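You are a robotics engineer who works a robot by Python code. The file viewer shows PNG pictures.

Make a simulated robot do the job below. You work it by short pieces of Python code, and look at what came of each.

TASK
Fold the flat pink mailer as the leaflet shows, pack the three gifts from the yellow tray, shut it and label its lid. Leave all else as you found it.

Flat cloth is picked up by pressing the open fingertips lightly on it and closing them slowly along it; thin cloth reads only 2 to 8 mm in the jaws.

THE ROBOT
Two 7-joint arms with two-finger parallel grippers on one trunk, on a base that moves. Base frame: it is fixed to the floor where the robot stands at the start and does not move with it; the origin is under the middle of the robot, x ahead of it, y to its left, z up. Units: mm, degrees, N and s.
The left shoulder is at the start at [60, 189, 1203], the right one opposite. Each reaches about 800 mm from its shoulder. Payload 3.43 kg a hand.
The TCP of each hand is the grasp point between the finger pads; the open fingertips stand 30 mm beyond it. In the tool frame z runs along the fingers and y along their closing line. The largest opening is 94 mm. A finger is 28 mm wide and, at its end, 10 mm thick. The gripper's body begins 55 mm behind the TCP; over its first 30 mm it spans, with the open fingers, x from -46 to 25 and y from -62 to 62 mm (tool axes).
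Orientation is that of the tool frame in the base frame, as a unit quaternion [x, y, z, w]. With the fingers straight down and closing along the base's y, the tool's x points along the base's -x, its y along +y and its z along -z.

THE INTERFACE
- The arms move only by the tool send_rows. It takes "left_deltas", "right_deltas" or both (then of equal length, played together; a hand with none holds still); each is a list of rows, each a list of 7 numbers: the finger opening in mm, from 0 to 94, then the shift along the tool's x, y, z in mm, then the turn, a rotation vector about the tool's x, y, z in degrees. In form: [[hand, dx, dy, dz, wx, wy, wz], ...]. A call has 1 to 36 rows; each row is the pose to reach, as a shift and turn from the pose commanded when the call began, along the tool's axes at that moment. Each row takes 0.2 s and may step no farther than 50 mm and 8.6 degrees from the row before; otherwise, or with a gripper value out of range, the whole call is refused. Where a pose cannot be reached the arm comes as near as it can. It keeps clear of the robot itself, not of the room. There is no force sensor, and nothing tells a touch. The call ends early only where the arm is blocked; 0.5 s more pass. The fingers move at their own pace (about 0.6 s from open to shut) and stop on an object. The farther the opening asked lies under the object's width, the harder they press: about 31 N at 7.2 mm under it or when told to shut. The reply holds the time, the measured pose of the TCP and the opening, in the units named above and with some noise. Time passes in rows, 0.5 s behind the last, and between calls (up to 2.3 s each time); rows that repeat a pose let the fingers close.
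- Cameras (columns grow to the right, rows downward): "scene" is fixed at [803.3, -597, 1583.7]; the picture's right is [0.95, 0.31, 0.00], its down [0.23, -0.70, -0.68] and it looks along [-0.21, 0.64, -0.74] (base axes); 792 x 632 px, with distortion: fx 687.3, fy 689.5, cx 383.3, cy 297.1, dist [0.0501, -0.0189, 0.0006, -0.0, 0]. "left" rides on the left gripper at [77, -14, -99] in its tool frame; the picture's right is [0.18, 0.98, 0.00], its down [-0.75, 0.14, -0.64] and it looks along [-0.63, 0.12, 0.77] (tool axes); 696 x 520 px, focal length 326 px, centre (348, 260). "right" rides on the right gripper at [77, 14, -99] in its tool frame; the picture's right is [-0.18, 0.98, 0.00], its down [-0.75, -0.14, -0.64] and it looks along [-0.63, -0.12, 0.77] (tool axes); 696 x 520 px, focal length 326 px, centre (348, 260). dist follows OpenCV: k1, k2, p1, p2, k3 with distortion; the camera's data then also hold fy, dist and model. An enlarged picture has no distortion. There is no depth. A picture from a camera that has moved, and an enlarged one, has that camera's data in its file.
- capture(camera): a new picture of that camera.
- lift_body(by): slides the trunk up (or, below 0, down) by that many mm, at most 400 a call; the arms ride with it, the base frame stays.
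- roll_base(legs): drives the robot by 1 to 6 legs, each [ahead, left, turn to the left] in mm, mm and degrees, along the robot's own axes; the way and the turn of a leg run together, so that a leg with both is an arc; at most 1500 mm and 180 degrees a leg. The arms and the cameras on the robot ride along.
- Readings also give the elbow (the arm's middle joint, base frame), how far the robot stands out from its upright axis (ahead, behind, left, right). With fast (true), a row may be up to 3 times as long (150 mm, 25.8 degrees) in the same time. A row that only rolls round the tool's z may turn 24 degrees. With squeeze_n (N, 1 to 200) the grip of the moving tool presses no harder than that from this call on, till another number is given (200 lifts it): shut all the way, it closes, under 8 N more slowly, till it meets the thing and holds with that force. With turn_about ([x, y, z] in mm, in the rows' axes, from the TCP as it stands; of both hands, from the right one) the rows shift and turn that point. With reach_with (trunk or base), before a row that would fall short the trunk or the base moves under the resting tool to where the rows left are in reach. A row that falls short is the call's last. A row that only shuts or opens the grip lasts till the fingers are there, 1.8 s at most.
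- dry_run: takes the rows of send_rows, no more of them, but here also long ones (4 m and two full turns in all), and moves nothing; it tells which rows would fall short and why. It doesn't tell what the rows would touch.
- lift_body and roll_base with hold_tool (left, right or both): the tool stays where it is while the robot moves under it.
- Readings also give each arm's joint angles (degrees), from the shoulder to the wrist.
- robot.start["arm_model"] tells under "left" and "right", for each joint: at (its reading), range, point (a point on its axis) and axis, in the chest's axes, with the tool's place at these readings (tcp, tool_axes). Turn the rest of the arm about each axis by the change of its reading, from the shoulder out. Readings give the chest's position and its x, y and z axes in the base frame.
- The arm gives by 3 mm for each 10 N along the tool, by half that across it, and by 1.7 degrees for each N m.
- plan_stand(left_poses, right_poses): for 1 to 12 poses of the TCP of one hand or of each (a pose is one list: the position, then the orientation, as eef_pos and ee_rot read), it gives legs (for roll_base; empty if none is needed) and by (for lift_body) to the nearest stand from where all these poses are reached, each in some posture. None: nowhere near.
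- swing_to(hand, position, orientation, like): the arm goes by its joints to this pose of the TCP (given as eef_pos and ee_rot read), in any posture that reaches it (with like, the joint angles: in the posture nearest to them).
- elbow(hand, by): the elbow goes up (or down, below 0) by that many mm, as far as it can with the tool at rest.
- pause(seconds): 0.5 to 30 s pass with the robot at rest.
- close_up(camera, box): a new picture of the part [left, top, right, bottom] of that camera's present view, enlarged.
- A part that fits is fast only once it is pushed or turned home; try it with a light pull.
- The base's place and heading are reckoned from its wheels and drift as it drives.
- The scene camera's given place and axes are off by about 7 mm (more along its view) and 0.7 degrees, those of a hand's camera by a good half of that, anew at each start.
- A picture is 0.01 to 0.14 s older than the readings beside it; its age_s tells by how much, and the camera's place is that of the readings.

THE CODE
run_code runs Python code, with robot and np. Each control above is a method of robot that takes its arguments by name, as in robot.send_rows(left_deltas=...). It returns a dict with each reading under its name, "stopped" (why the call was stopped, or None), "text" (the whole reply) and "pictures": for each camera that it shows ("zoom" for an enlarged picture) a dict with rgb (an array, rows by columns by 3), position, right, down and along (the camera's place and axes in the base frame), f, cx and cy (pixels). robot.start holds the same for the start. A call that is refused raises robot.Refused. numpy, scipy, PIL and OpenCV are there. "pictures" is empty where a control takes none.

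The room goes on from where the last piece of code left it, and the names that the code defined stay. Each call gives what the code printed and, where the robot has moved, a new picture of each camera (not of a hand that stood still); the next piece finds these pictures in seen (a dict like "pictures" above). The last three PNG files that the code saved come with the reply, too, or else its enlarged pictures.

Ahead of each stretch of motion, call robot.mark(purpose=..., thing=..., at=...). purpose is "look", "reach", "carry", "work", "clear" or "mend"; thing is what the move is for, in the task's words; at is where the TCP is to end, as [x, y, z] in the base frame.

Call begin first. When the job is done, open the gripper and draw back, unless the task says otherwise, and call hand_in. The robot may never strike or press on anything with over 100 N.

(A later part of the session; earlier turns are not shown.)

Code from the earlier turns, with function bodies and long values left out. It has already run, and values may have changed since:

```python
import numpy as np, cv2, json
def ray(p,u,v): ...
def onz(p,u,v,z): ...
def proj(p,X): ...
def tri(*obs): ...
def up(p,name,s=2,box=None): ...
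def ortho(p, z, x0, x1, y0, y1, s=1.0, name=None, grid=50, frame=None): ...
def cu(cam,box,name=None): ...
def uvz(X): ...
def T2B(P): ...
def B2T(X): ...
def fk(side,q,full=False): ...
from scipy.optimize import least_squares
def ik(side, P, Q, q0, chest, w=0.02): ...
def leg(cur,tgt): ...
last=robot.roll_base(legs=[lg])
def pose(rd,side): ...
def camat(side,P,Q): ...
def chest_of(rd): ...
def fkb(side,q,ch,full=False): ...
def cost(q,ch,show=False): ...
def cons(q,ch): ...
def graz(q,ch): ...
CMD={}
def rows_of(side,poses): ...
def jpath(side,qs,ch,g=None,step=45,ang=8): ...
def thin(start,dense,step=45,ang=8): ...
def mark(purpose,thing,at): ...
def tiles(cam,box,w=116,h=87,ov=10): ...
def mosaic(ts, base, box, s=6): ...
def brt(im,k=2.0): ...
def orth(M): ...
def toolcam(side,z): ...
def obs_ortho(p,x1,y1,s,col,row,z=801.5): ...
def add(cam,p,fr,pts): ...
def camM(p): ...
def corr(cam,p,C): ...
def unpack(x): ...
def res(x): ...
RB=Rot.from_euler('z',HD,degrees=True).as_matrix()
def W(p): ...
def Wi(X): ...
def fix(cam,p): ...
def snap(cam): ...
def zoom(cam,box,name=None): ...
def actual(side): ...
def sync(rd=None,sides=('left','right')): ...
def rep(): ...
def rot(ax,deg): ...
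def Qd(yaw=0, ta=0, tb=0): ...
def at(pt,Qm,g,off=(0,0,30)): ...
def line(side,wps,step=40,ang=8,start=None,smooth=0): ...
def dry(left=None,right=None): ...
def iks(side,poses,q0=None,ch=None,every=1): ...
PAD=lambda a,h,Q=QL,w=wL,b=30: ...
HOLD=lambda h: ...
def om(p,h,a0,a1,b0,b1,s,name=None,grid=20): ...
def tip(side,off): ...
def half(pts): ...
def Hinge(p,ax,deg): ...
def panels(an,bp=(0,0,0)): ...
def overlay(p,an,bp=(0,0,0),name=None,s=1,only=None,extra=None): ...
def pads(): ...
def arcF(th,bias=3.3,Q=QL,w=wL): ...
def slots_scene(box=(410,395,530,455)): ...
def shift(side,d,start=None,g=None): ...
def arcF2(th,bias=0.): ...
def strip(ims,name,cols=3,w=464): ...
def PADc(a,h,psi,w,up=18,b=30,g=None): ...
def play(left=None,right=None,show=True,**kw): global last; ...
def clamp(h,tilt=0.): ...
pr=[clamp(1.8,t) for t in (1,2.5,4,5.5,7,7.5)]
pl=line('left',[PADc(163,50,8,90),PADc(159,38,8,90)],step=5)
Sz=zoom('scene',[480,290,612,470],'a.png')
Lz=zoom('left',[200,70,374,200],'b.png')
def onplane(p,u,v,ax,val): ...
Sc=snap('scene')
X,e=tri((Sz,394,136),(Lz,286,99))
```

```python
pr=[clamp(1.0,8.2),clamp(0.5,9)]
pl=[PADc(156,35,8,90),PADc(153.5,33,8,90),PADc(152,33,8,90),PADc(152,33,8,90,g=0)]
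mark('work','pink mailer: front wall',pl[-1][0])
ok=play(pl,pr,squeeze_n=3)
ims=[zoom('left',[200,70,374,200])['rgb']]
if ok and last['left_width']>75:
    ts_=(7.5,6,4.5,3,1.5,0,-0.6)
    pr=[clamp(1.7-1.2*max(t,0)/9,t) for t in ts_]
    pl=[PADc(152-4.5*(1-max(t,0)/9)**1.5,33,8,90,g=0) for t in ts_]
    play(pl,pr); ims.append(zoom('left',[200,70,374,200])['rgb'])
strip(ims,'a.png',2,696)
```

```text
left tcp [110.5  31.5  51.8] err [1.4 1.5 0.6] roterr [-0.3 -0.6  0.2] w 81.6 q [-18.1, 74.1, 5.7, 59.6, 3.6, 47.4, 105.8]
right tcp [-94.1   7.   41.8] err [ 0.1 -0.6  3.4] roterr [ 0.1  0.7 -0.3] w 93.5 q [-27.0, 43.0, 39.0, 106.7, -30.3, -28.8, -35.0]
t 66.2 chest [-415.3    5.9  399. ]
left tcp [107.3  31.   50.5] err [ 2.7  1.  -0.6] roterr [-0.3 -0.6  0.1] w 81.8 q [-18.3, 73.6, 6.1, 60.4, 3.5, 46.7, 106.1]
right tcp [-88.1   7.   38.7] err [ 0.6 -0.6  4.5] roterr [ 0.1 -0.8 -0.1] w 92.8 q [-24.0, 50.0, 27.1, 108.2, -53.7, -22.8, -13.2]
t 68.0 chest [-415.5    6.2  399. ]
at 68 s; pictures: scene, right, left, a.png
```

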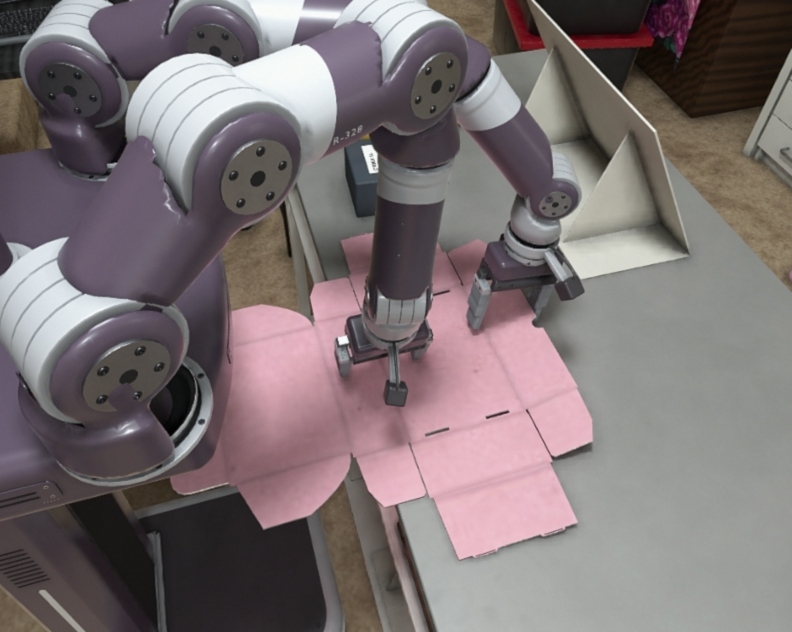

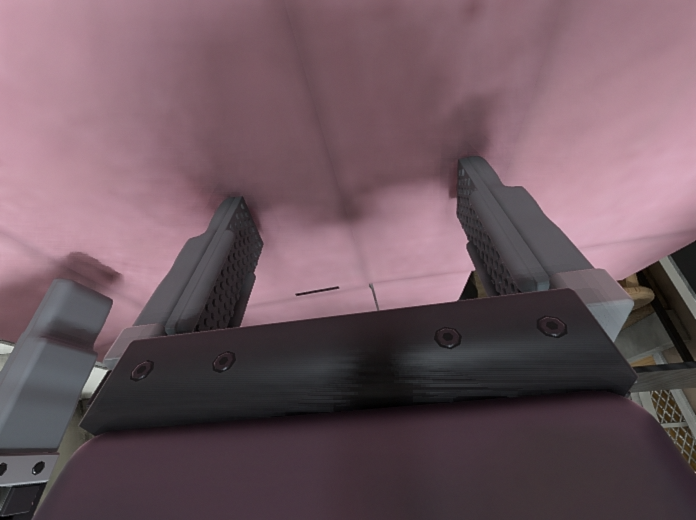

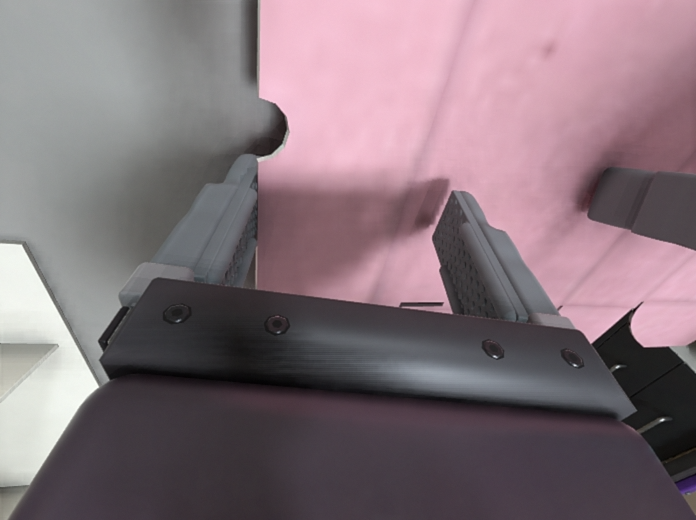

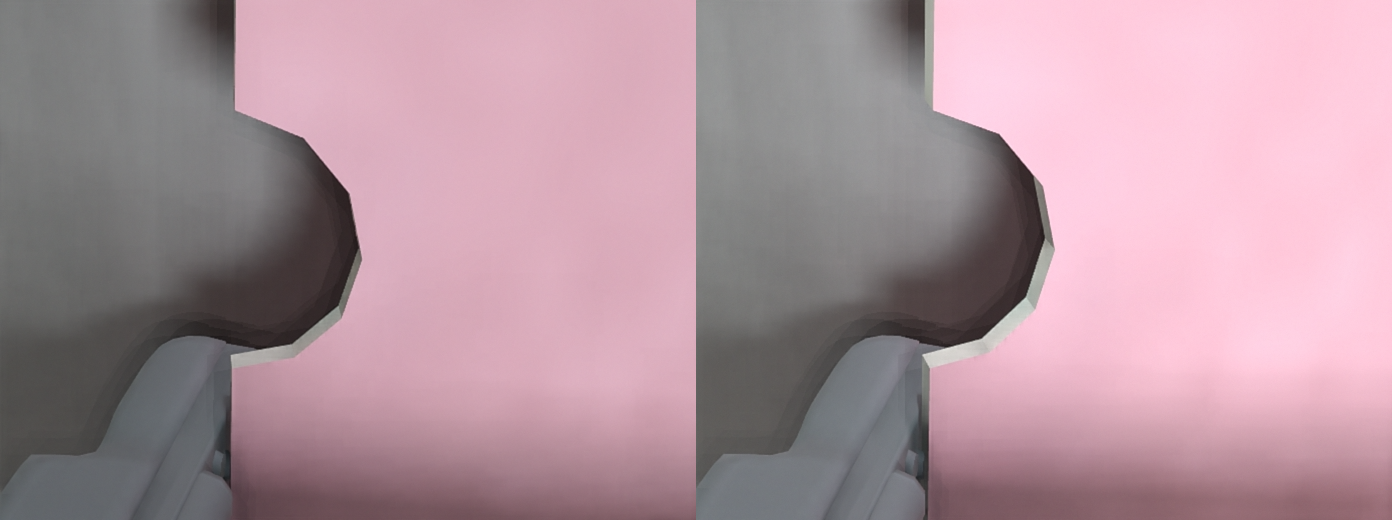

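```python
AC=76.9
def f1(th): t=np.radians(th); return PADc(AC+75*np.cos(t)+0.5-2.0,1.8+75*np.sin(t),8,82,g=0)
pl=[f1(t) for t in (27,30.5,34.5,39,44,49,54,60)]
Qm=Qd(90,0,-20); pr=[at([-88.7,5,1.6],rot('b',1.3)@Qm,94,(13.7,0,30))]
print(Wi(CMD['left'][0]),Wi(f1(24.6)[0]))
def f2(th):
    t=np.radians(th); w=np.interp(th,[60,100],[80,30]); psi=np.interp(th,[82,115],[8,14])
    if th<=82: return PADc(AC+75*np.cos(t)+0.5-1,1.8+75*np.sin(t),psi,w)
    return PADc(AC+58*np.cos(t)+0.8*np.sin(t)-1,1.5+58*np.sin(t),psi,w,up=0)
p2=[f2(t) for t in (66,74,82,90,97,104,110,115)]
iks('left',pl+p2,every=5)
mark('work','pink mailer: front wall',p2[-1][0])
if play(pl,pr) and last['left_width']>65:
    play(p2,squeeze_n=200)
Sz=zoom('scene',[420,230,620,470],'a.png')
```

```text
[104.6  30.   51.1] [104.7  30.   50.6]
0 [-18.5  73.5   5.9  60.3   3.5  48.  106.1] 0.0
5 [-19.2  66.3   8.3  68.1   3.8  45.1 106.4] 0.0
10 [-20.1  59.8  10.8  75.7   4.2  41.4 106.8] 0.0
15 [-19.9  61.8  10.2  74.3   6.5  47.2 105. ] 0.0
left tcp [74.  31.5 84.8] err [0.1 1.5 0.4] roterr [-0.2 -0.8  0.2] w 81.8 q [-19.4, 61.7, 10.5, 73.2, 4.2, 41.3, 106.5]
right tcp [-86.5   7.1  37.5] err [ 1.4 -0.5  3. ] roterr [ 0.1 -0.7 -0. ] w 93.1 q [-23.7, 51.3, 25.5, 108.2, -56.6, -22.5, -10.4]
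t 70.3 chest [-415.8    5.7  399. ]
left tcp [45.5 30.1 86.9] err [0.7 0.1 0.1] roterr [-0.1 -0.7  0.3] w 30.9 q [-20.0, 60.8, 11.1, 75.0, 6.6, 45.6, 105.2]
right tcp [-86.6   7.2  37.4] err [ 1.4 -0.5  3. ] roterr [ 0.1 -0.7 -0.1] w 93.1 q [-23.7, 51.3, 25.5, 108.2, -56.5, -22.4, -10.5]
t 72.3 chest [-416.     5.9  399. ]
at 72 s; pictures: scene, left, a.png
```

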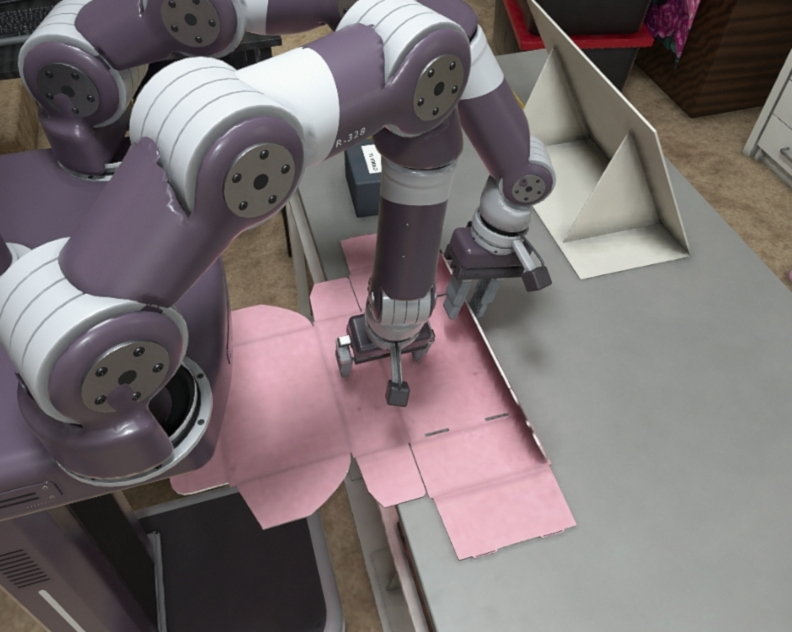

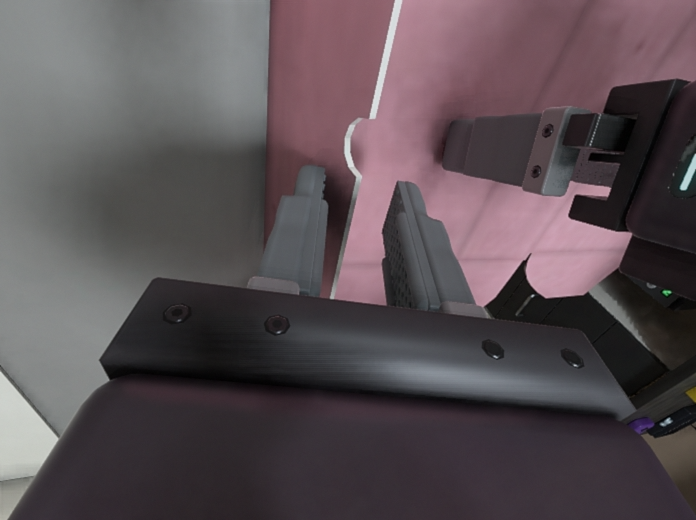

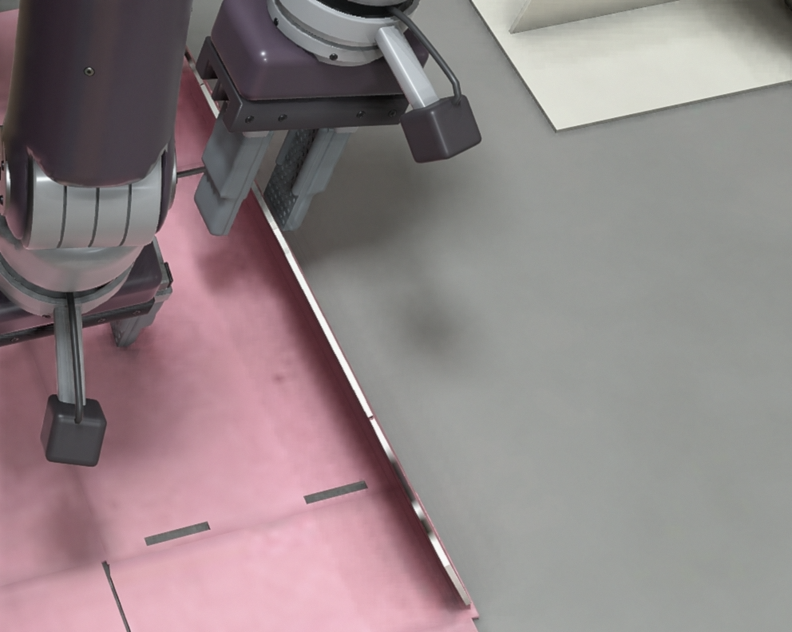

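```python
print(slots_scene()); p=onplane(Sz,372,417,'b',-114.8); print(p,np.degrees(np.arctan2(p[2]-1,p[0]-AC)))
pl=line('left',[PADc(72,57,12,46,up=0),PADc(100,57,8,66,up=0)],step=12)
mark('clear','pink mailer: front wall',pl[-1][0])
play(pl)
```

```text
[(array([  74.3, -109.5]), np.int32(6514)), (array([  39.4, -110.9]), np.int32(5417)), (array([ -44.4, -111.2]), np.int32(5484))]
[  46.9 -114.8   69.1] 113.80578631381834
left tcp [70.2 31.5 90.3] err [-1.3  1.5 -1. ] roterr [-0.1 -0.3  0.3] w 65.8 q [-19.7, 60.3, 10.9, 74.1, 4.1, 41.8, 106.9]
right tcp [-86.4   7.1  37.4] err [ 1.6 -0.5  2.9] roterr [ 0.1 -0.7 -0.1] w 93.4 q [-23.7, 51.3, 25.5, 108.2, -56.5, -22.4, -10.5]
t 73.5 chest [-416.1    5.7  399. ]
at 73 s; pictures: scene, left, 265_zoom.png
```

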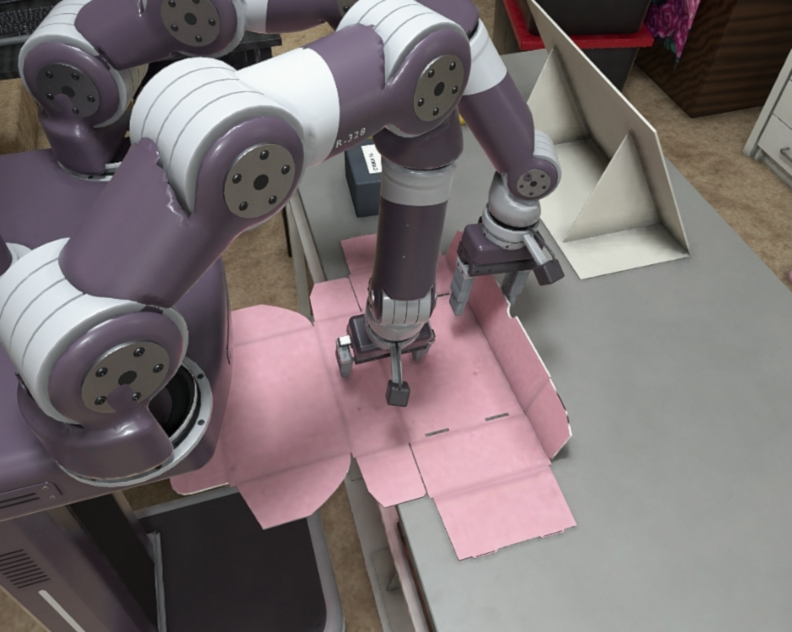

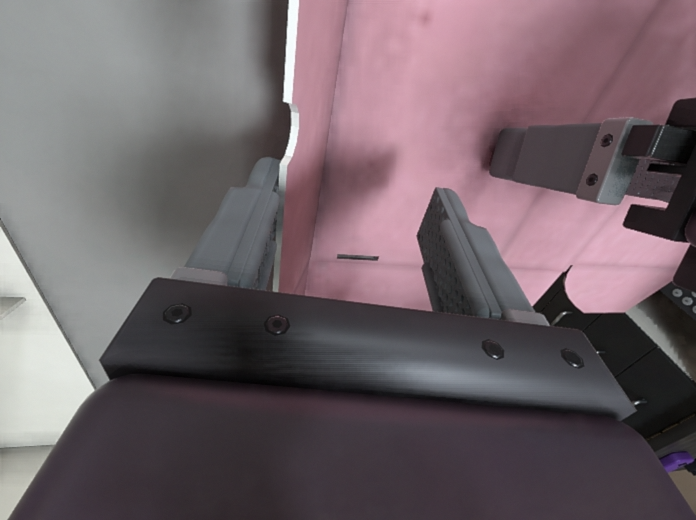

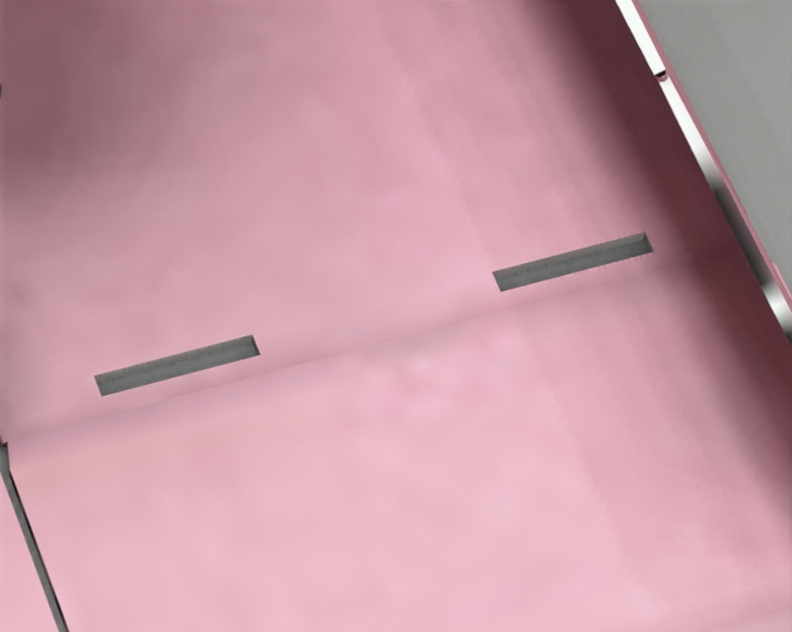

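```python
BPo=np.array([-2.5,0.7,0.2])
def wallang():
    Sz=zoom('scene',[500,340,632,470],'a.png'); return Sz
Lz0=zoom('left',[230,80,404,210])
pl=line('left',[PADc(122,52,8,94,up=0)],step=8)
mark('clear','pink mailer: front wall',pl[-1][0])
play(pl); Sz=wallang(); Lz=zoom('left',[200,70,374,200]); strip([Lz0['rgb'],Lz['rgb']],'b.png',2,696)
```

```text
left tcp [78.1 30.  88.8] err [-1.6 -0.   0.6] roterr [-0.1 -0.2  0.3] w 94.2 q [-19.4, 62.3, 9.9, 71.5, 3.9, 43.4, 106.8]
right tcp [-86.4   7.1  37.4] err [ 1.6 -0.5  2.9] roterr [ 0.1 -0.7 -0.1] w 93.4 q [-23.7, 51.3, 25.5, 108.2, -56.5, -22.4, -10.5]
t 74.2 chest [-416.1    5.7  399. ]
at 74 s; pictures: scene, left, a.png, b.png
```

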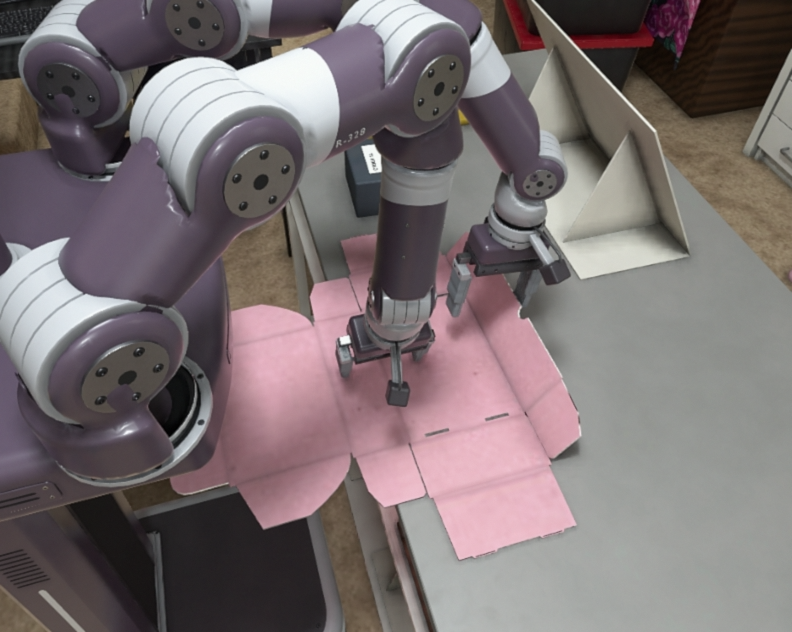

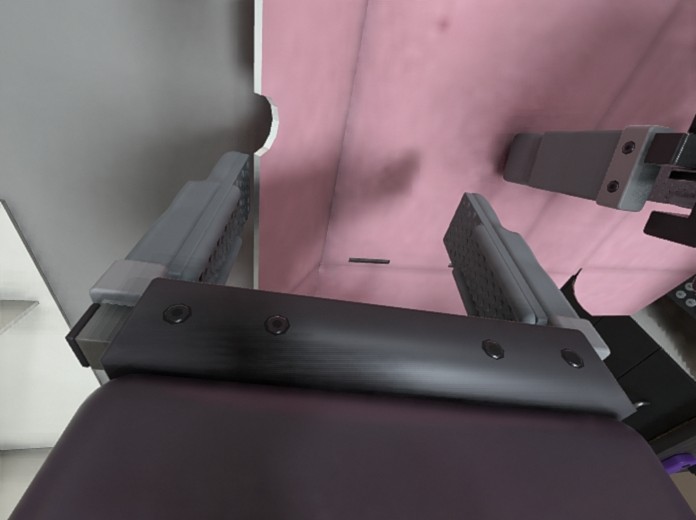

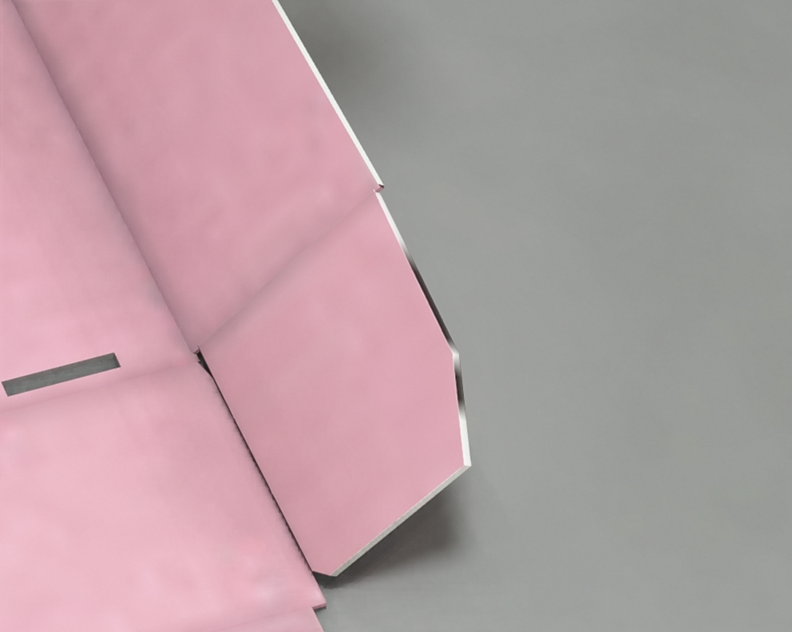

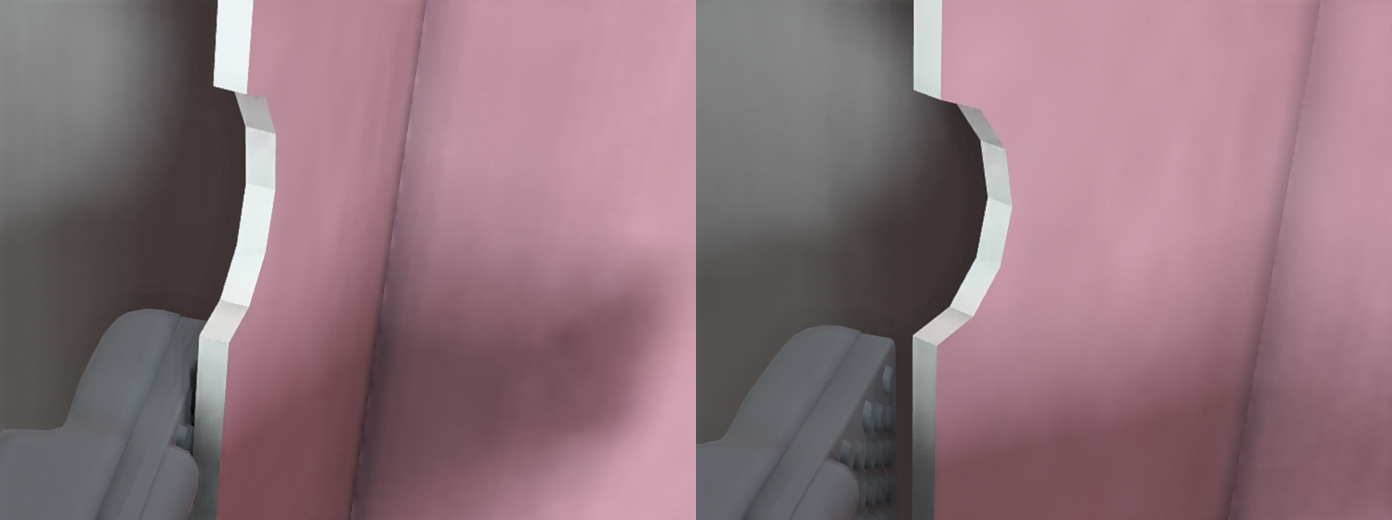

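```python
def fang(Sz,u,v):
    p=onplane(Sz,u,v,'b',-114.8); return p,np.degrees(np.arctan2(p[2]-0.5,p[0]-AC))
print(fang(Sz,380,187))
def f3(th,w,psi,b=55,r=58):
    t=np.radians(th); return PADc(AC+r*np.cos(t)+1.2*np.sin(t)-1,1.5+r*np.sin(t)-1.2*np.cos(t),psi,w,up=0,b=b)
p3=line('left',[PADc(123,52,8,90,up=0,b=45),PADc(112,50,8,80,up=0,b=55),PADc(98,55,8,60,up=0,b=55),f3(84,40,9),f3(100,26,12)]+[f3(t,26,14) for t in (115,130,142,152)],step=13)
iks('left',p3,every=5)
mark('work','pink mailer: front wall',p3[-1][0])
if play(p3):
    Sa=zoom('scene',[420,300,600,470],'b.png')
    p4=line('left',[f3(t,26,14) for t in (140,125,110)]+[f3(95,34,12),f3(80,50,9),PADc(104,55,8,70,up=0,b=55)],step=16)
    mark('clear','pink mailer: front wall',p4[-1][0])
    play(p4); Sz=wallang()
```

```text
(array([ 119. , -114.8,   61.8]), np.float64(55.52152979381741))
0 [-17.9  62.9   9.6  70.9   3.6  44.4 105.3] 0.0
5 [-17.3  59.7  12.7  77.5   6.1  43.8 102.5] 0.0
7 [-18.   59.8  14.7  79.4   6.8  39.6 102.3] 0.0
left tcp [24.7 56.6 67.8] err [4.8 1.6 5.8] roterr [-0.1 -1.3  0.2] w 26.9 q [-17.9, 58.2, 15.4, 80.3, 6.6, 38.3, 102.6]
right tcp [-87.4   7.3  37.7] err [ 0.6 -0.3  3.2] roterr [ 0.1 -0.8 -0.1] w 93.5 q [-23.7, 51.3, 25.5, 108.0, -56.4, -22.4, -10.6]
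t 76.3 chest [-417.3    7.3  400.5]
left tcp [71.3 53.8 88.5] err [-2.3 -1.2 -1.1] roterr [ 0.  -0.3  0.2] w 69.9 q [-16.9, 59.3, 12.4, 75.0, 3.6, 40.6, 104.4]
right tcp [-87.2   7.3  37.8] err [ 0.7 -0.3  3.3] roterr [ 0.2 -0.7 -0. ] w 93.5 q [-23.7, 51.3, 25.5, 108.1, -56.5, -22.4, -10.5]
t 78.0 chest [-414.9    6.8  399.6]
at 78 s; pictures: scene, left, b.png, a.png
```

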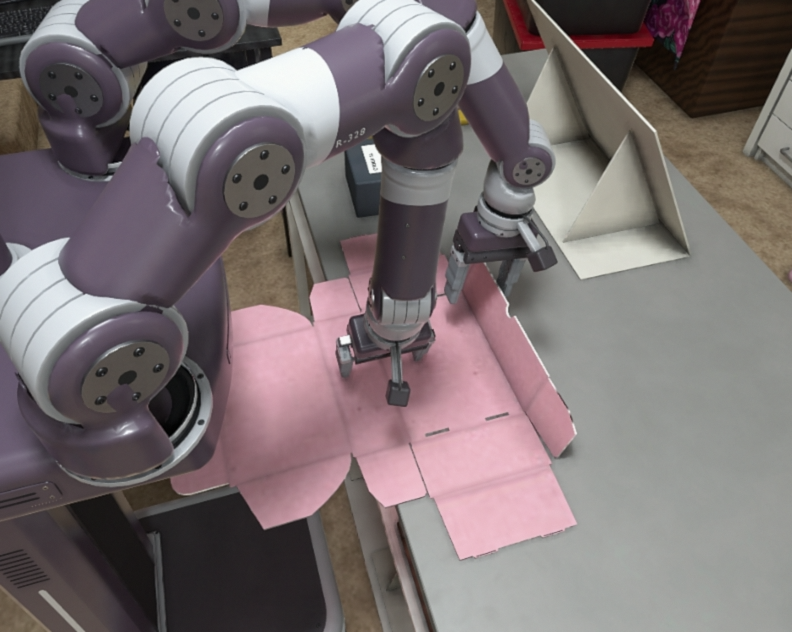

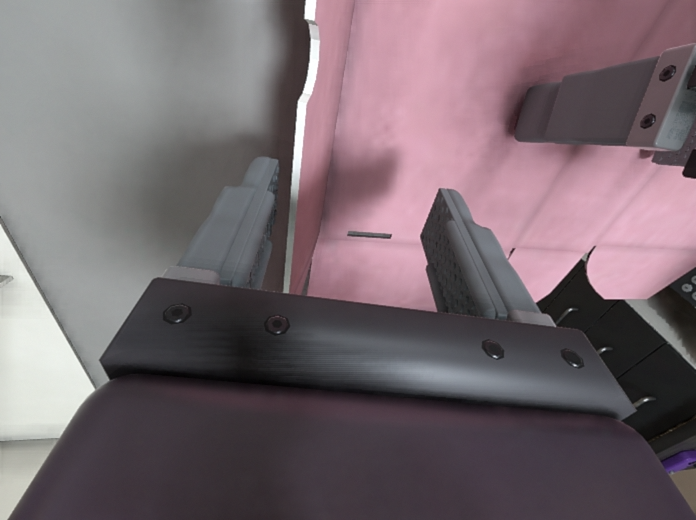

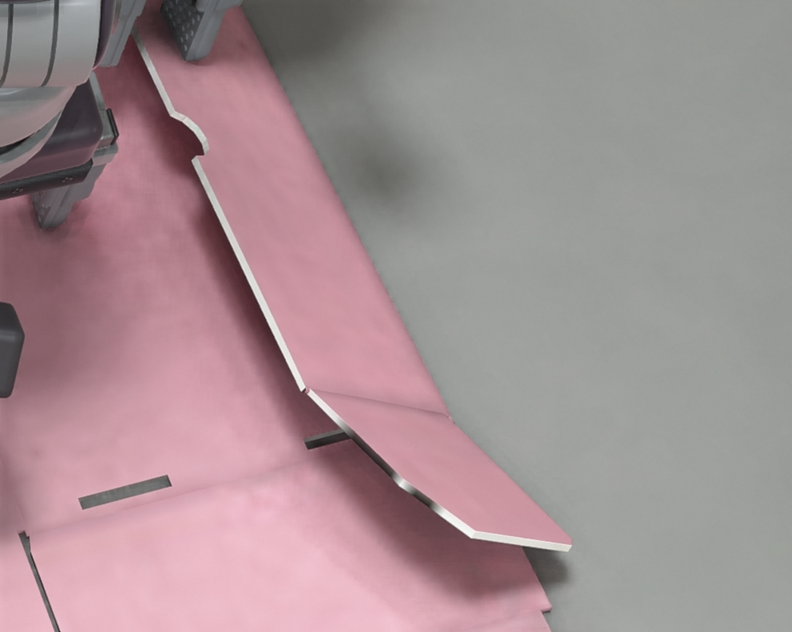

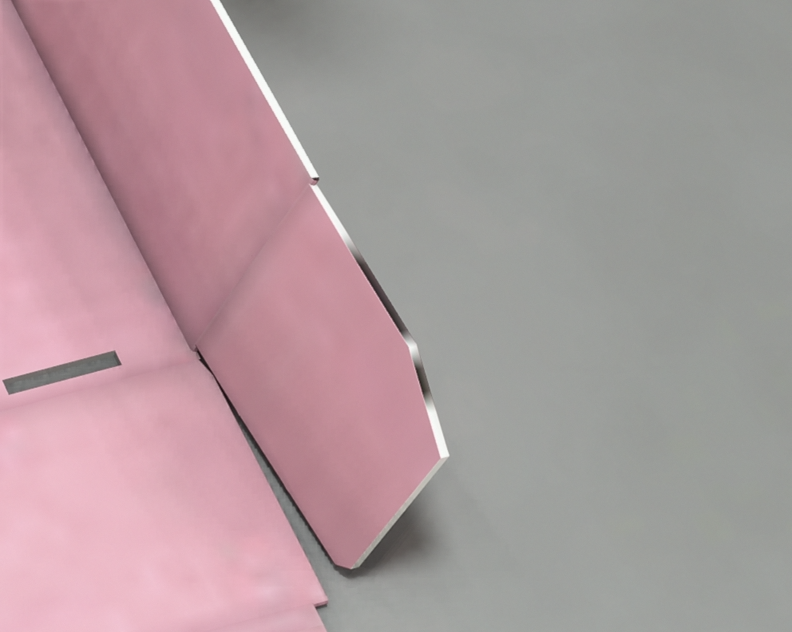

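```python
print('deep',fang(Sa,304,389),'free',fang(Sz,316,179))
def fitang(obs,an,free,bp,fitbp=False):
    # obs: (pic,panel,vertex index,u,v)
    def f(x):
        a=dict(an); a.update(zip(free,x)); b=x[len(free):] if fitbp else bp; pn=panels(a,b)
        return np.concatenate([(proj(p,W(pn[n][i]))[0]-[u,v])/p['f']*np.linalg.norm(W(pn[n][i])-p['position']) for p,n,i,u,v in obs])
    s=least_squares(f,np.r_[[an.get(k,0.) for k in free],bp if fitbp else []]); a=dict(an); a.update(zip(free,np.round(s.x,1).tolist()))
    print(a,s.x[len(free):],'res mm',s.fun); return (a,s.x[len(free):]) if fitbp else a
fitang([(Sa,'f',5,304,389),(Sa,'feR',3,473,534),(Sa,'feR',2,570,547)],dict(f=140,feR=-20),['f','feR'],BPo)
AN=fitang([(Sz,'f',5,316,179),(Sz,'feR',3,445,456),(Sz,'feR',2,355,567)],dict(f=80,feR=-10),['f','feR'],BPo)
print(slots_scene())
overlay(snap('scene'),AN,BPo,'c.png',2);
```

```text
deep (array([  15.8, -114.8,   45.8]), np.float64(143.44659338630177)) free (array([  98.4, -114.8,   73.4]), np.float64(73.55042441214262))
{'f': 144.3, 'feR': -18.4} [] res mm [ 0.2  0.6  0.2 -0.1  0.3  0.4]
{'f': 73.1, 'feR': -7.2} [] res mm [-0.1  0.3  0.2  0.5  0.   0.4]
[(array([  39.8, -110.5]), np.int32(5422)), (array([ -43.8, -111. ]), np.int32(5497))]
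at 78 s; pictures: c.png
```

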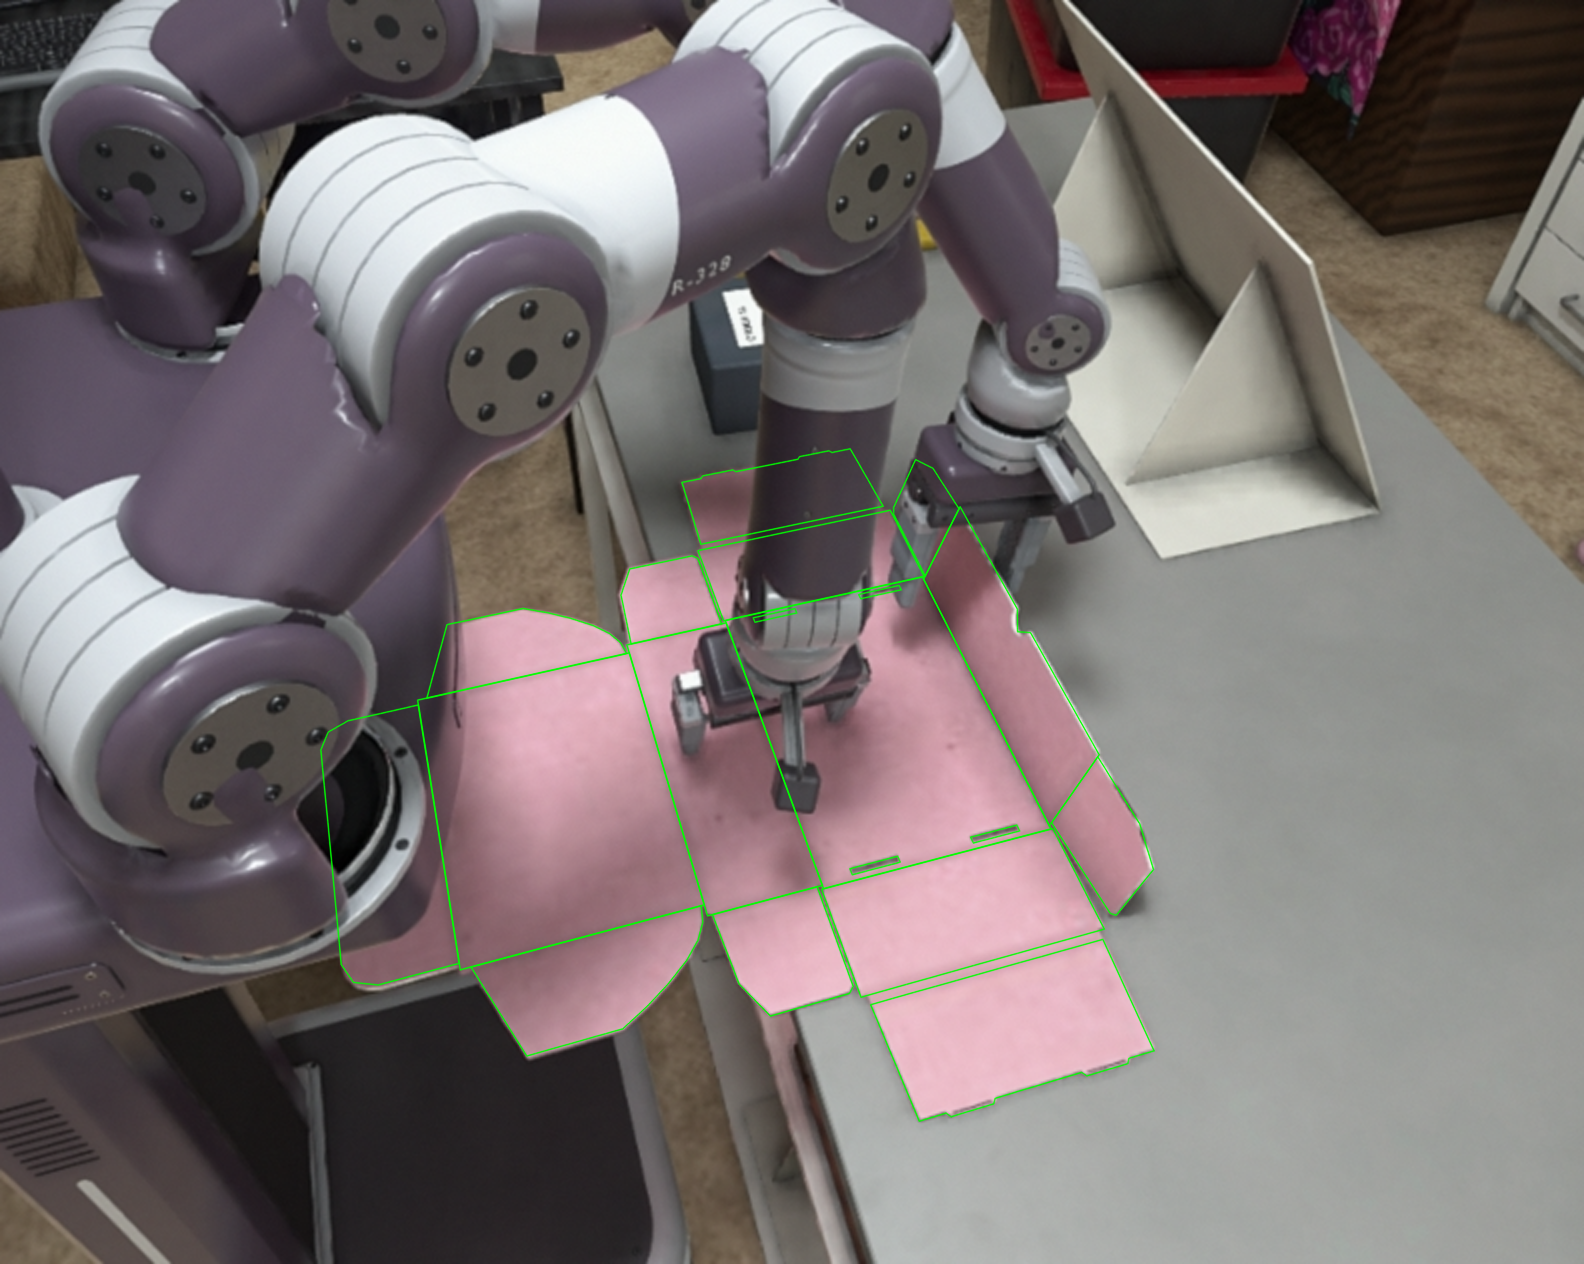

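```python
p3=line('left',[f3(84,40,9),f3(100,26,12)]+[f3(t,26,14) for t in (115,130,140,146)],step=13)
mark('work','pink mailer: front wall',p3[-1][0])
if play(p3):
    r_=robot.pause(seconds=8); print(r_['stopped'])
    Sa=zoom('scene',[420,300,600,470],'b.png')
    p4=line('left',[f3(t,26,14) for t in (135,125,110)]+[f3(95,34,12),f3(80,50,9),PADc(104,55,8,70,up=0,b=55)],step=16)
    mark('clear','pink mailer: front wall',p4[-1][0])
    play(p4); Sz=wallang()
```

```text
left tcp [24.5 55.5 69.4] err [1.4 0.5 2.2] roterr [-0.1 -1.2  0.2] w 26.8 q [-17.8, 57.9, 15.8, 79.9, 6.7, 38.8, 102.5]
right tcp [-85.9   7.9  37.9] err [2.1 0.3 3.4] roterr [ 0.3 -0.7 -0. ] w 93.4 q [-23.7, 51.3, 25.5, 108.1, -56.5, -22.5, -10.5]
t 79.4 chest [-415.     6.5  399.7]
None
left tcp [72.  56.4 86.6] err [-1.5  1.4 -3. ] roterr [-0.1 -0.1  0.1] w 69.4 q [-16.8, 59.3, 12.8, 74.6, 3.7, 40.8, 104.1]
right tcp [-86.    8.   37.8] err [2.  0.4 3.4] roterr [ 0.2 -0.7 -0.1] w 93.5 q [-23.7, 51.3, 25.5, 108.1, -56.5, -22.4, -10.5]
t 88.8 chest [-415.     6.8  399.6]
at 89 s; pictures: scene, b.png, a.png
```

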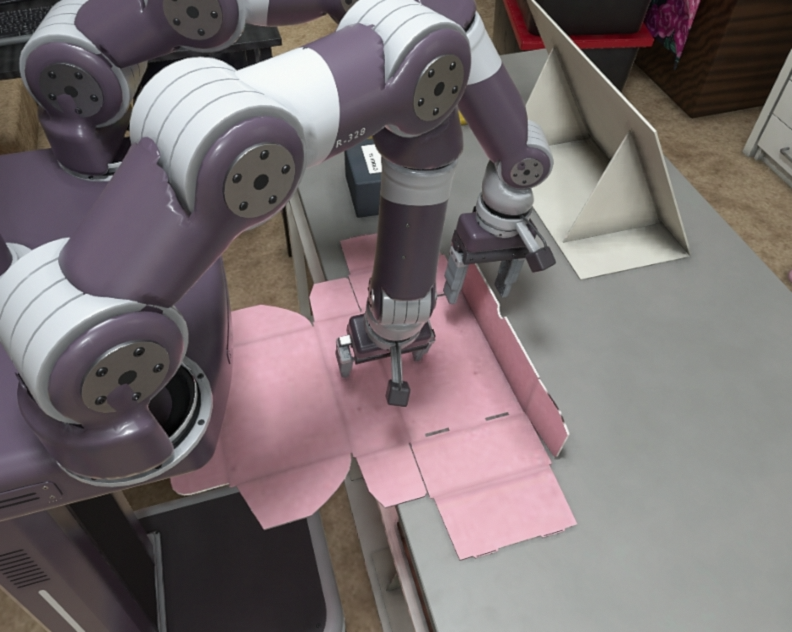

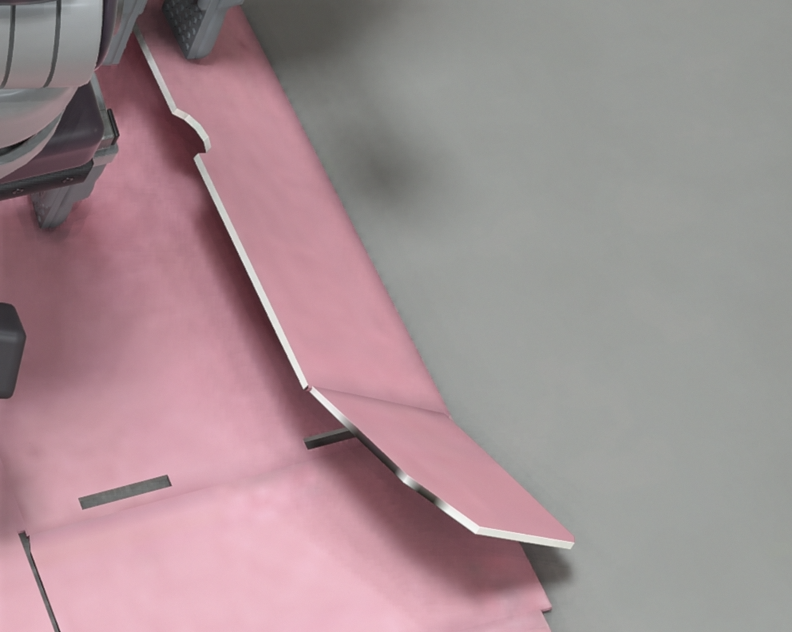

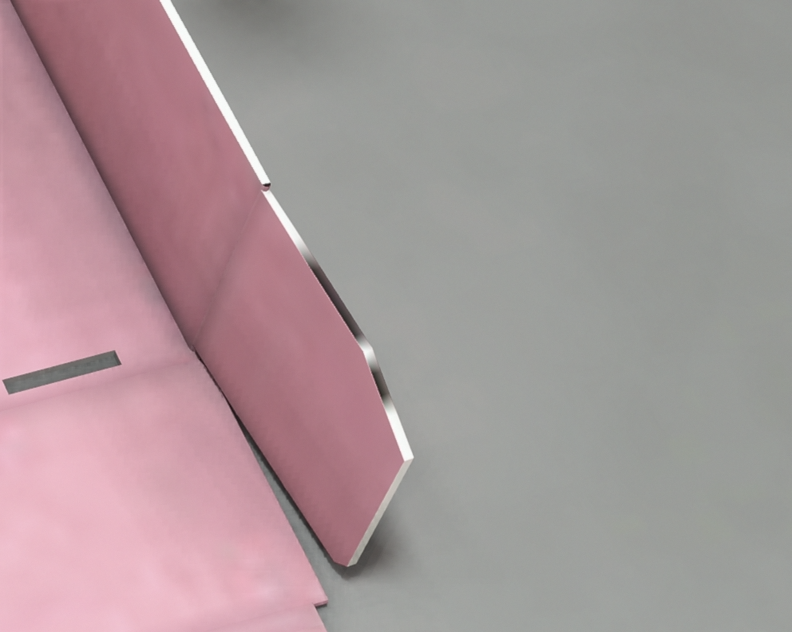

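```python
BPo=np.array([-2.1,0.95,0.3])
fitang([(Sa,'f',5,307,386),(Sa,'feR',3,477,530),(Sa,'feR',2,573,545)],dict(f=140,feR=-20),['f','feR'],BPo)
AN=fitang([(Sz,'f',5,266,185),(Sz,'feR',3,408,460),(Sz,'feR',2,353,565)],dict(f=80,feR=-10),['f','feR'],BPo)
Sz2=wallang(); print(np.abs(Sz2['rgb'].astype(int)-Sz['rgb']).max())
print(last['text'])
```

```text
{'f': 143.5, 'feR': -18.7} [] res mm [0.2 0.7 0.3 0.1 0.2 0.3]
{'f': 84.7, 'feR': -6.5} [] res mm [-0.   0.   0.  -0.3 -0.2 -0.2]
5
time: 88.8
left_eef_pos: [721.9, 96.4, 885.9]
left_ee_rot: [0.887, -0.456, -0.031, 0.061]
left_width: 69.4
left_joint angles: [-16.8, 59.3, 12.8, 74.6, 3.7, 40.8, 104.1]
left_elbow: [574.9, 56.3, 1297.0]
right_eef_pos: [621.7, -34.3, 836.5]
right_ee_rot: [0.874, -0.453, -0.157, -0.076]
right_width: 93.5
right_joint angles: [-23.7, 51.3, 25.5, 108.1, -56.5, -22.4, -10.5]
right_elbow: [657.1, -104.6, 1302.8]
left joints allow a turn about the tool's z of: [270.0, -70.0]
trunk travel left (down, up): [-772.0, 218.0]
robot x, y, heading: [352.4, -230.0, 35.3]
stands out: [567.0, 251.0, 270.0, 275.0]
chest position: [354.3, -225.8, 1199.3]
chest axes: [[0.8163, 0.5776, -0.0013], [-0.5776, 0.8163, 0.0001], [0.0011, 0.0007, 1.0]]
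at 89 s; pictures: a.png
```

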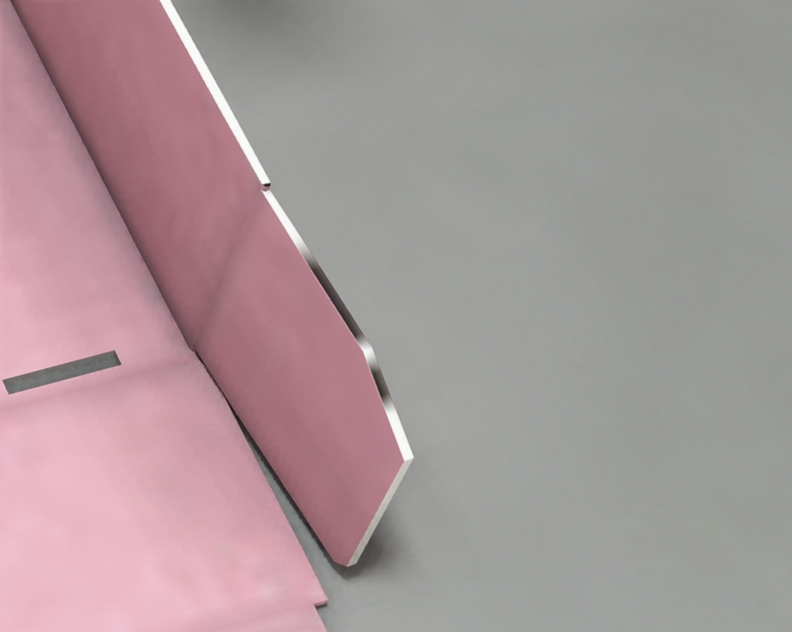

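```python
Sc=snap('scene'); Sz=zoom('scene',[0,280,300,540],'a.png')
print('logo',onplane(Sc,230,355,'b',6))
for bb in (-190,-220,-250): print(bb,onplane(Sc,0,517,'b',bb),onplane(Sc,190,479,'b',bb),onplane(Sc,212,467,'b',bb))
def earpinch(th,ear=0.,yaw=40,r=40,bt=-142,ac=-101.,g=0,back=0.,hc=0.):
    y=np.radians(yaw); z=np.array([np.sin(y),np.cos(y),0]); x=np.array([-np.cos(y),np.sin(y),0]); Qm=np.c_[x,np.cross(z,x),z]
    M=Hinge([ac,0,hc],'b',th)@Hinge([0,-114.5,hc],'a',-ear)
    p=M@np.r_[np.array([ac-r,bt,hc])-back*z,1]
    return at(p[:3],M[:3,:3]@Qm,g)
for lift in (60,120):
  ch=chest_of(last); ch=(ch[0]+[0,0,lift],ch[1])
  for q0 in ([-60,80,60,70,110,-80,0],[-60,80,60,70,-110,-80,0],[-60,80,60,70,-70,50,0]):
    q=np.array(q0,float); print('lift',lift,q0)
    for th in (0,30,60,90,115,132):
        P,Q,g=earpinch(th,-8*(th>130)); 
        for it in range(2): q,e=ik('right',P,Q,q,ch)
        pts=fkb('right',q,ch,True)[2]; print('  ',th,q,round(e,1),'elbow',Wi(pts[3]),'wrist',Wi(pts[5]))
```

```text
logo [-278.5    6.   103.4]
-190 [-488.9 -190.   197.4] [-331.1 -190.   178. ] [-308.7 -190.   189.1]
-220 [-468.1 -220.   247.3] [-323.9 -220.   229.6] [-303.4 -220.   239.8]
-250 [-447.4 -250.   297.3] [-316.6 -250.   281.2] [-298.1 -250.   290.4]
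lift 60 [-60, 80, 60, 70, 110, -80, 0]
   0 [-114.9  136.2   66.4   23.6   71.9 -107.8  133.3] 0.0 elbow [-364.2 -166.9  212.2] wrist [-292.  -322.1   -0.1]
   30 [-123.   114.6   89.1   35.7   62.9  -97.5  168. ] 0.0 elbow [-383.7 -141.3  262.6] wrist [-266.5 -322.1   95.4]
   60 [-125.9  134.1   92.     5.    57.1  -97.9  169. ] 95.4 elbow [-343.  -201.9  264.5] wrist [-232.1 -354.8   67.8]
   90 [-124.7  135.3   92.     5.    49.3  -98.1  169. ] 191.6 elbow [-341.  -205.7  265.1] wrist [-230.9 -364.3   72.5]
   115 [-123.9  137.4   92.     5.    40.3 -100.   169. ] 272.0 elbow [-337.4 -211.9  266.3] wrist [-225.8 -377.9   80.9]
   132 [-112.9  128.1   92.     5.    43.9  -90.5  169. ] 328.3 elbow [-355.8 -185.7  263. ] wrist [-290.5 -339.5   47.5]
lift 60 [-60, 80, 60, 70, -110, -80, 0]
   0 [  65.1  106.5   38.    55.9 -113.7  -81.4   71.4] 0.0 elbow [-266.5 -378.4  265.5] wrist [-292.  -322.    -0.1]
   30 [ 57.   84.2  44.   79.6 -99.8 -63.6  85. ] 0.0 elbow [-215.3 -401.9  351.2] wrist [-266.5 -322.    95.5]
   60 [ 41.   70.6  38.8  93.9 -91.4 -52.  114.6] 0.0 elbow [-140.3 -371.5  427.6] wrist [-196.6 -322.1  165.4]
   90 [  28.6   71.    24.1   95.  -110.3  -45.7  167.7] 0.0 elbow [ -89.7 -328.6  463.4] wrist [-101.1 -322.1  191. ]
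   115 [ 24.3  89.  -12.3 119.3 -98.4 -40.9 169. ] 71.7 elbow [ -65.  -315.1  466.3] wrist [-101.8 -298.1  196.6]
   132 [ 22.2  88.4 -12.3 124.7 -82.6 -37.8 169. ] 111.2 elbow [ -60.5 -304.4  469.9] wrist [-118.7 -280.2  204.5]
lift 60 [-60, 80, 60, 70, -70, 50, 0]
   0 [-126.    83.1   92.    47.3  -96.5   52.   -49.5] 166.7 elbow [-437.5  -71.6  318. ] wrist [-345.2 -198.3   94.8]
   30 [-126.    75.    92.    60.7 -106.8   52.   -24.5] 140.5 elbow [-448.5  -56.5  338.5] wrist [-344.3 -199.7  131.1]
   60 [-126.    68.9   92.    71.5 -118.    52.    -0.2] 159.2 elbow [-455.6  -46.7  355.8] wrist [-341.9 -203.1  163.4]
   90 [-126.    67.3   92.    75.3 -126.2   52.    21.2] 212.6 elbow [-457.2  -44.6  360.3] wrist [-339.2 -206.9  175.6]
   115 [-126.    71.7   92.    70.9 -130.4   52.    37.9] 267.4 elbow [-452.5  -51.   347.8] wrist [-334.6 -213.1  162.9]
   132 [-126.    75.1   92.    67.  -131.3   52.    54.9] 285.0 elbow [-448.3  -56.7  338.2] wrist [-331.2 -217.8  151.9]
lift 120 [-60, 80, 60, 70, 110, -80, 0]
   0 [-114.5  152.    46.8   19.6   69.2 -104.3  125.5] 5.9 elbow [-353.2 -190.7  240.8] wrist [-294.5 -318.8    7.2]
   30 [-122.9  129.8   72.2   31.3   62.3  -94.7  162.6] 0.0 elbow [-373.5 -157.   284.3] wrist [-266.5 -322.1   95.4]
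   60 [-126.   130.5   92.     5.    55.3  -88.9  169. ] 67.3 elbow [-350.2 -192.   323.4] wrist [-246.5 -334.4  115.2]
   90 [-125.   130.6   92.     5.    50.2  -87.6  169. ] 171.7 elbow [-350.  -192.5  323.4] wrist [-248.5 -337.1  115.7]
   115 [-122.4  130.4   92.     5.    44.5  -86.8  169. ] 257.0 elbow [-351.  -192.1  323.4] wrist [-256.5 -340.4  114.9]
   132 [-109.9  120.7   92.     5.    48.1  -76.9  169. ] 311.0 elbow [-364.6 -161.8  324.2] wrist [-317.3 -291.4   88.9]
lift 120 [-60, 80, 60, 70, -110, -80, 0]
   0 [  65.1  125.9   24.6   41.5 -114.7  -84.8   79.1] 0.0 elbow [-283.1 -342.6  271.7] wrist [-292.  -322.    -0.1]
   30 [  57.    99.7   35.2   69.  -101.6  -64.3   89.1] 0.0 elbow [-224.6 -387.7  356.8] wrist [-266.5 -322.    95.5]
   60 [ 41.   85.   32.9  84.1 -92.4 -52.1 116.2] 0.0 elbow [-144.7 -367.8  429.2] wrist [-196.6 -322.1  165.4]
   90 [  28.6   84.3   20.    85.5 -110.7  -45.9  168.2] 0.0 elbow [ -91.3 -327.8  463.5] wrist [-101.1 -322.1  191. ]
   115 [ 23.9  98.3 -12.3 109.5 -97.8 -40.1 169. ] 73.2 elbow [ -67.  -311.6  474.1] wrist [-102.  -295.8  204.1]
   132 [ 21.6  97.2 -12.3 115.3 -81.8 -36.7 169. ] 112.3 elbow [ -61.3 -300.2  480.5] wrist [-117.3 -277.7  214.5]
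lift 120 [-60, 80, 60, 70, -70, 50, 0]
   0 [-126.   102.1   92.    19.8  -97.1   52.   -58.2] 161.8 elbow [-406.  -115.   341.3] wrist [-333.8 -213.8   97.5]
   30 [-126.    93.1   92.    35.8 -106.4   52.   -30.9] 131.1 elbow [-421.8  -93.2  356.4] wrist [-332.8 -215.4  129.4]
   60 [-126.    88.    92.    46.7 -117.3   52.    -4.9] 147.6 elbow [-430.   -81.9  366.7] wrist [-328.  -222.   156.1]
   90 [-126.    89.9   92.    47.  -125.3   52.    17.1] 199.9 elbow [-427.   -86.   362.8] wrist [-320.4 -232.6  159. ]
   115 [-126.   122.    92.     5.  -128.    52.    28.5] 250.7 elbow [-367.2 -168.5  323.7] wrist [-282.6 -284.6   91.9]
   132 [-126.   122.4   92.     5.  -129.9   52.    46.8] 265.0 elbow [-366.5 -169.5  323.6] wrist [-281.1 -286.7   92.7]
at 89 s; pictures: a.png
```

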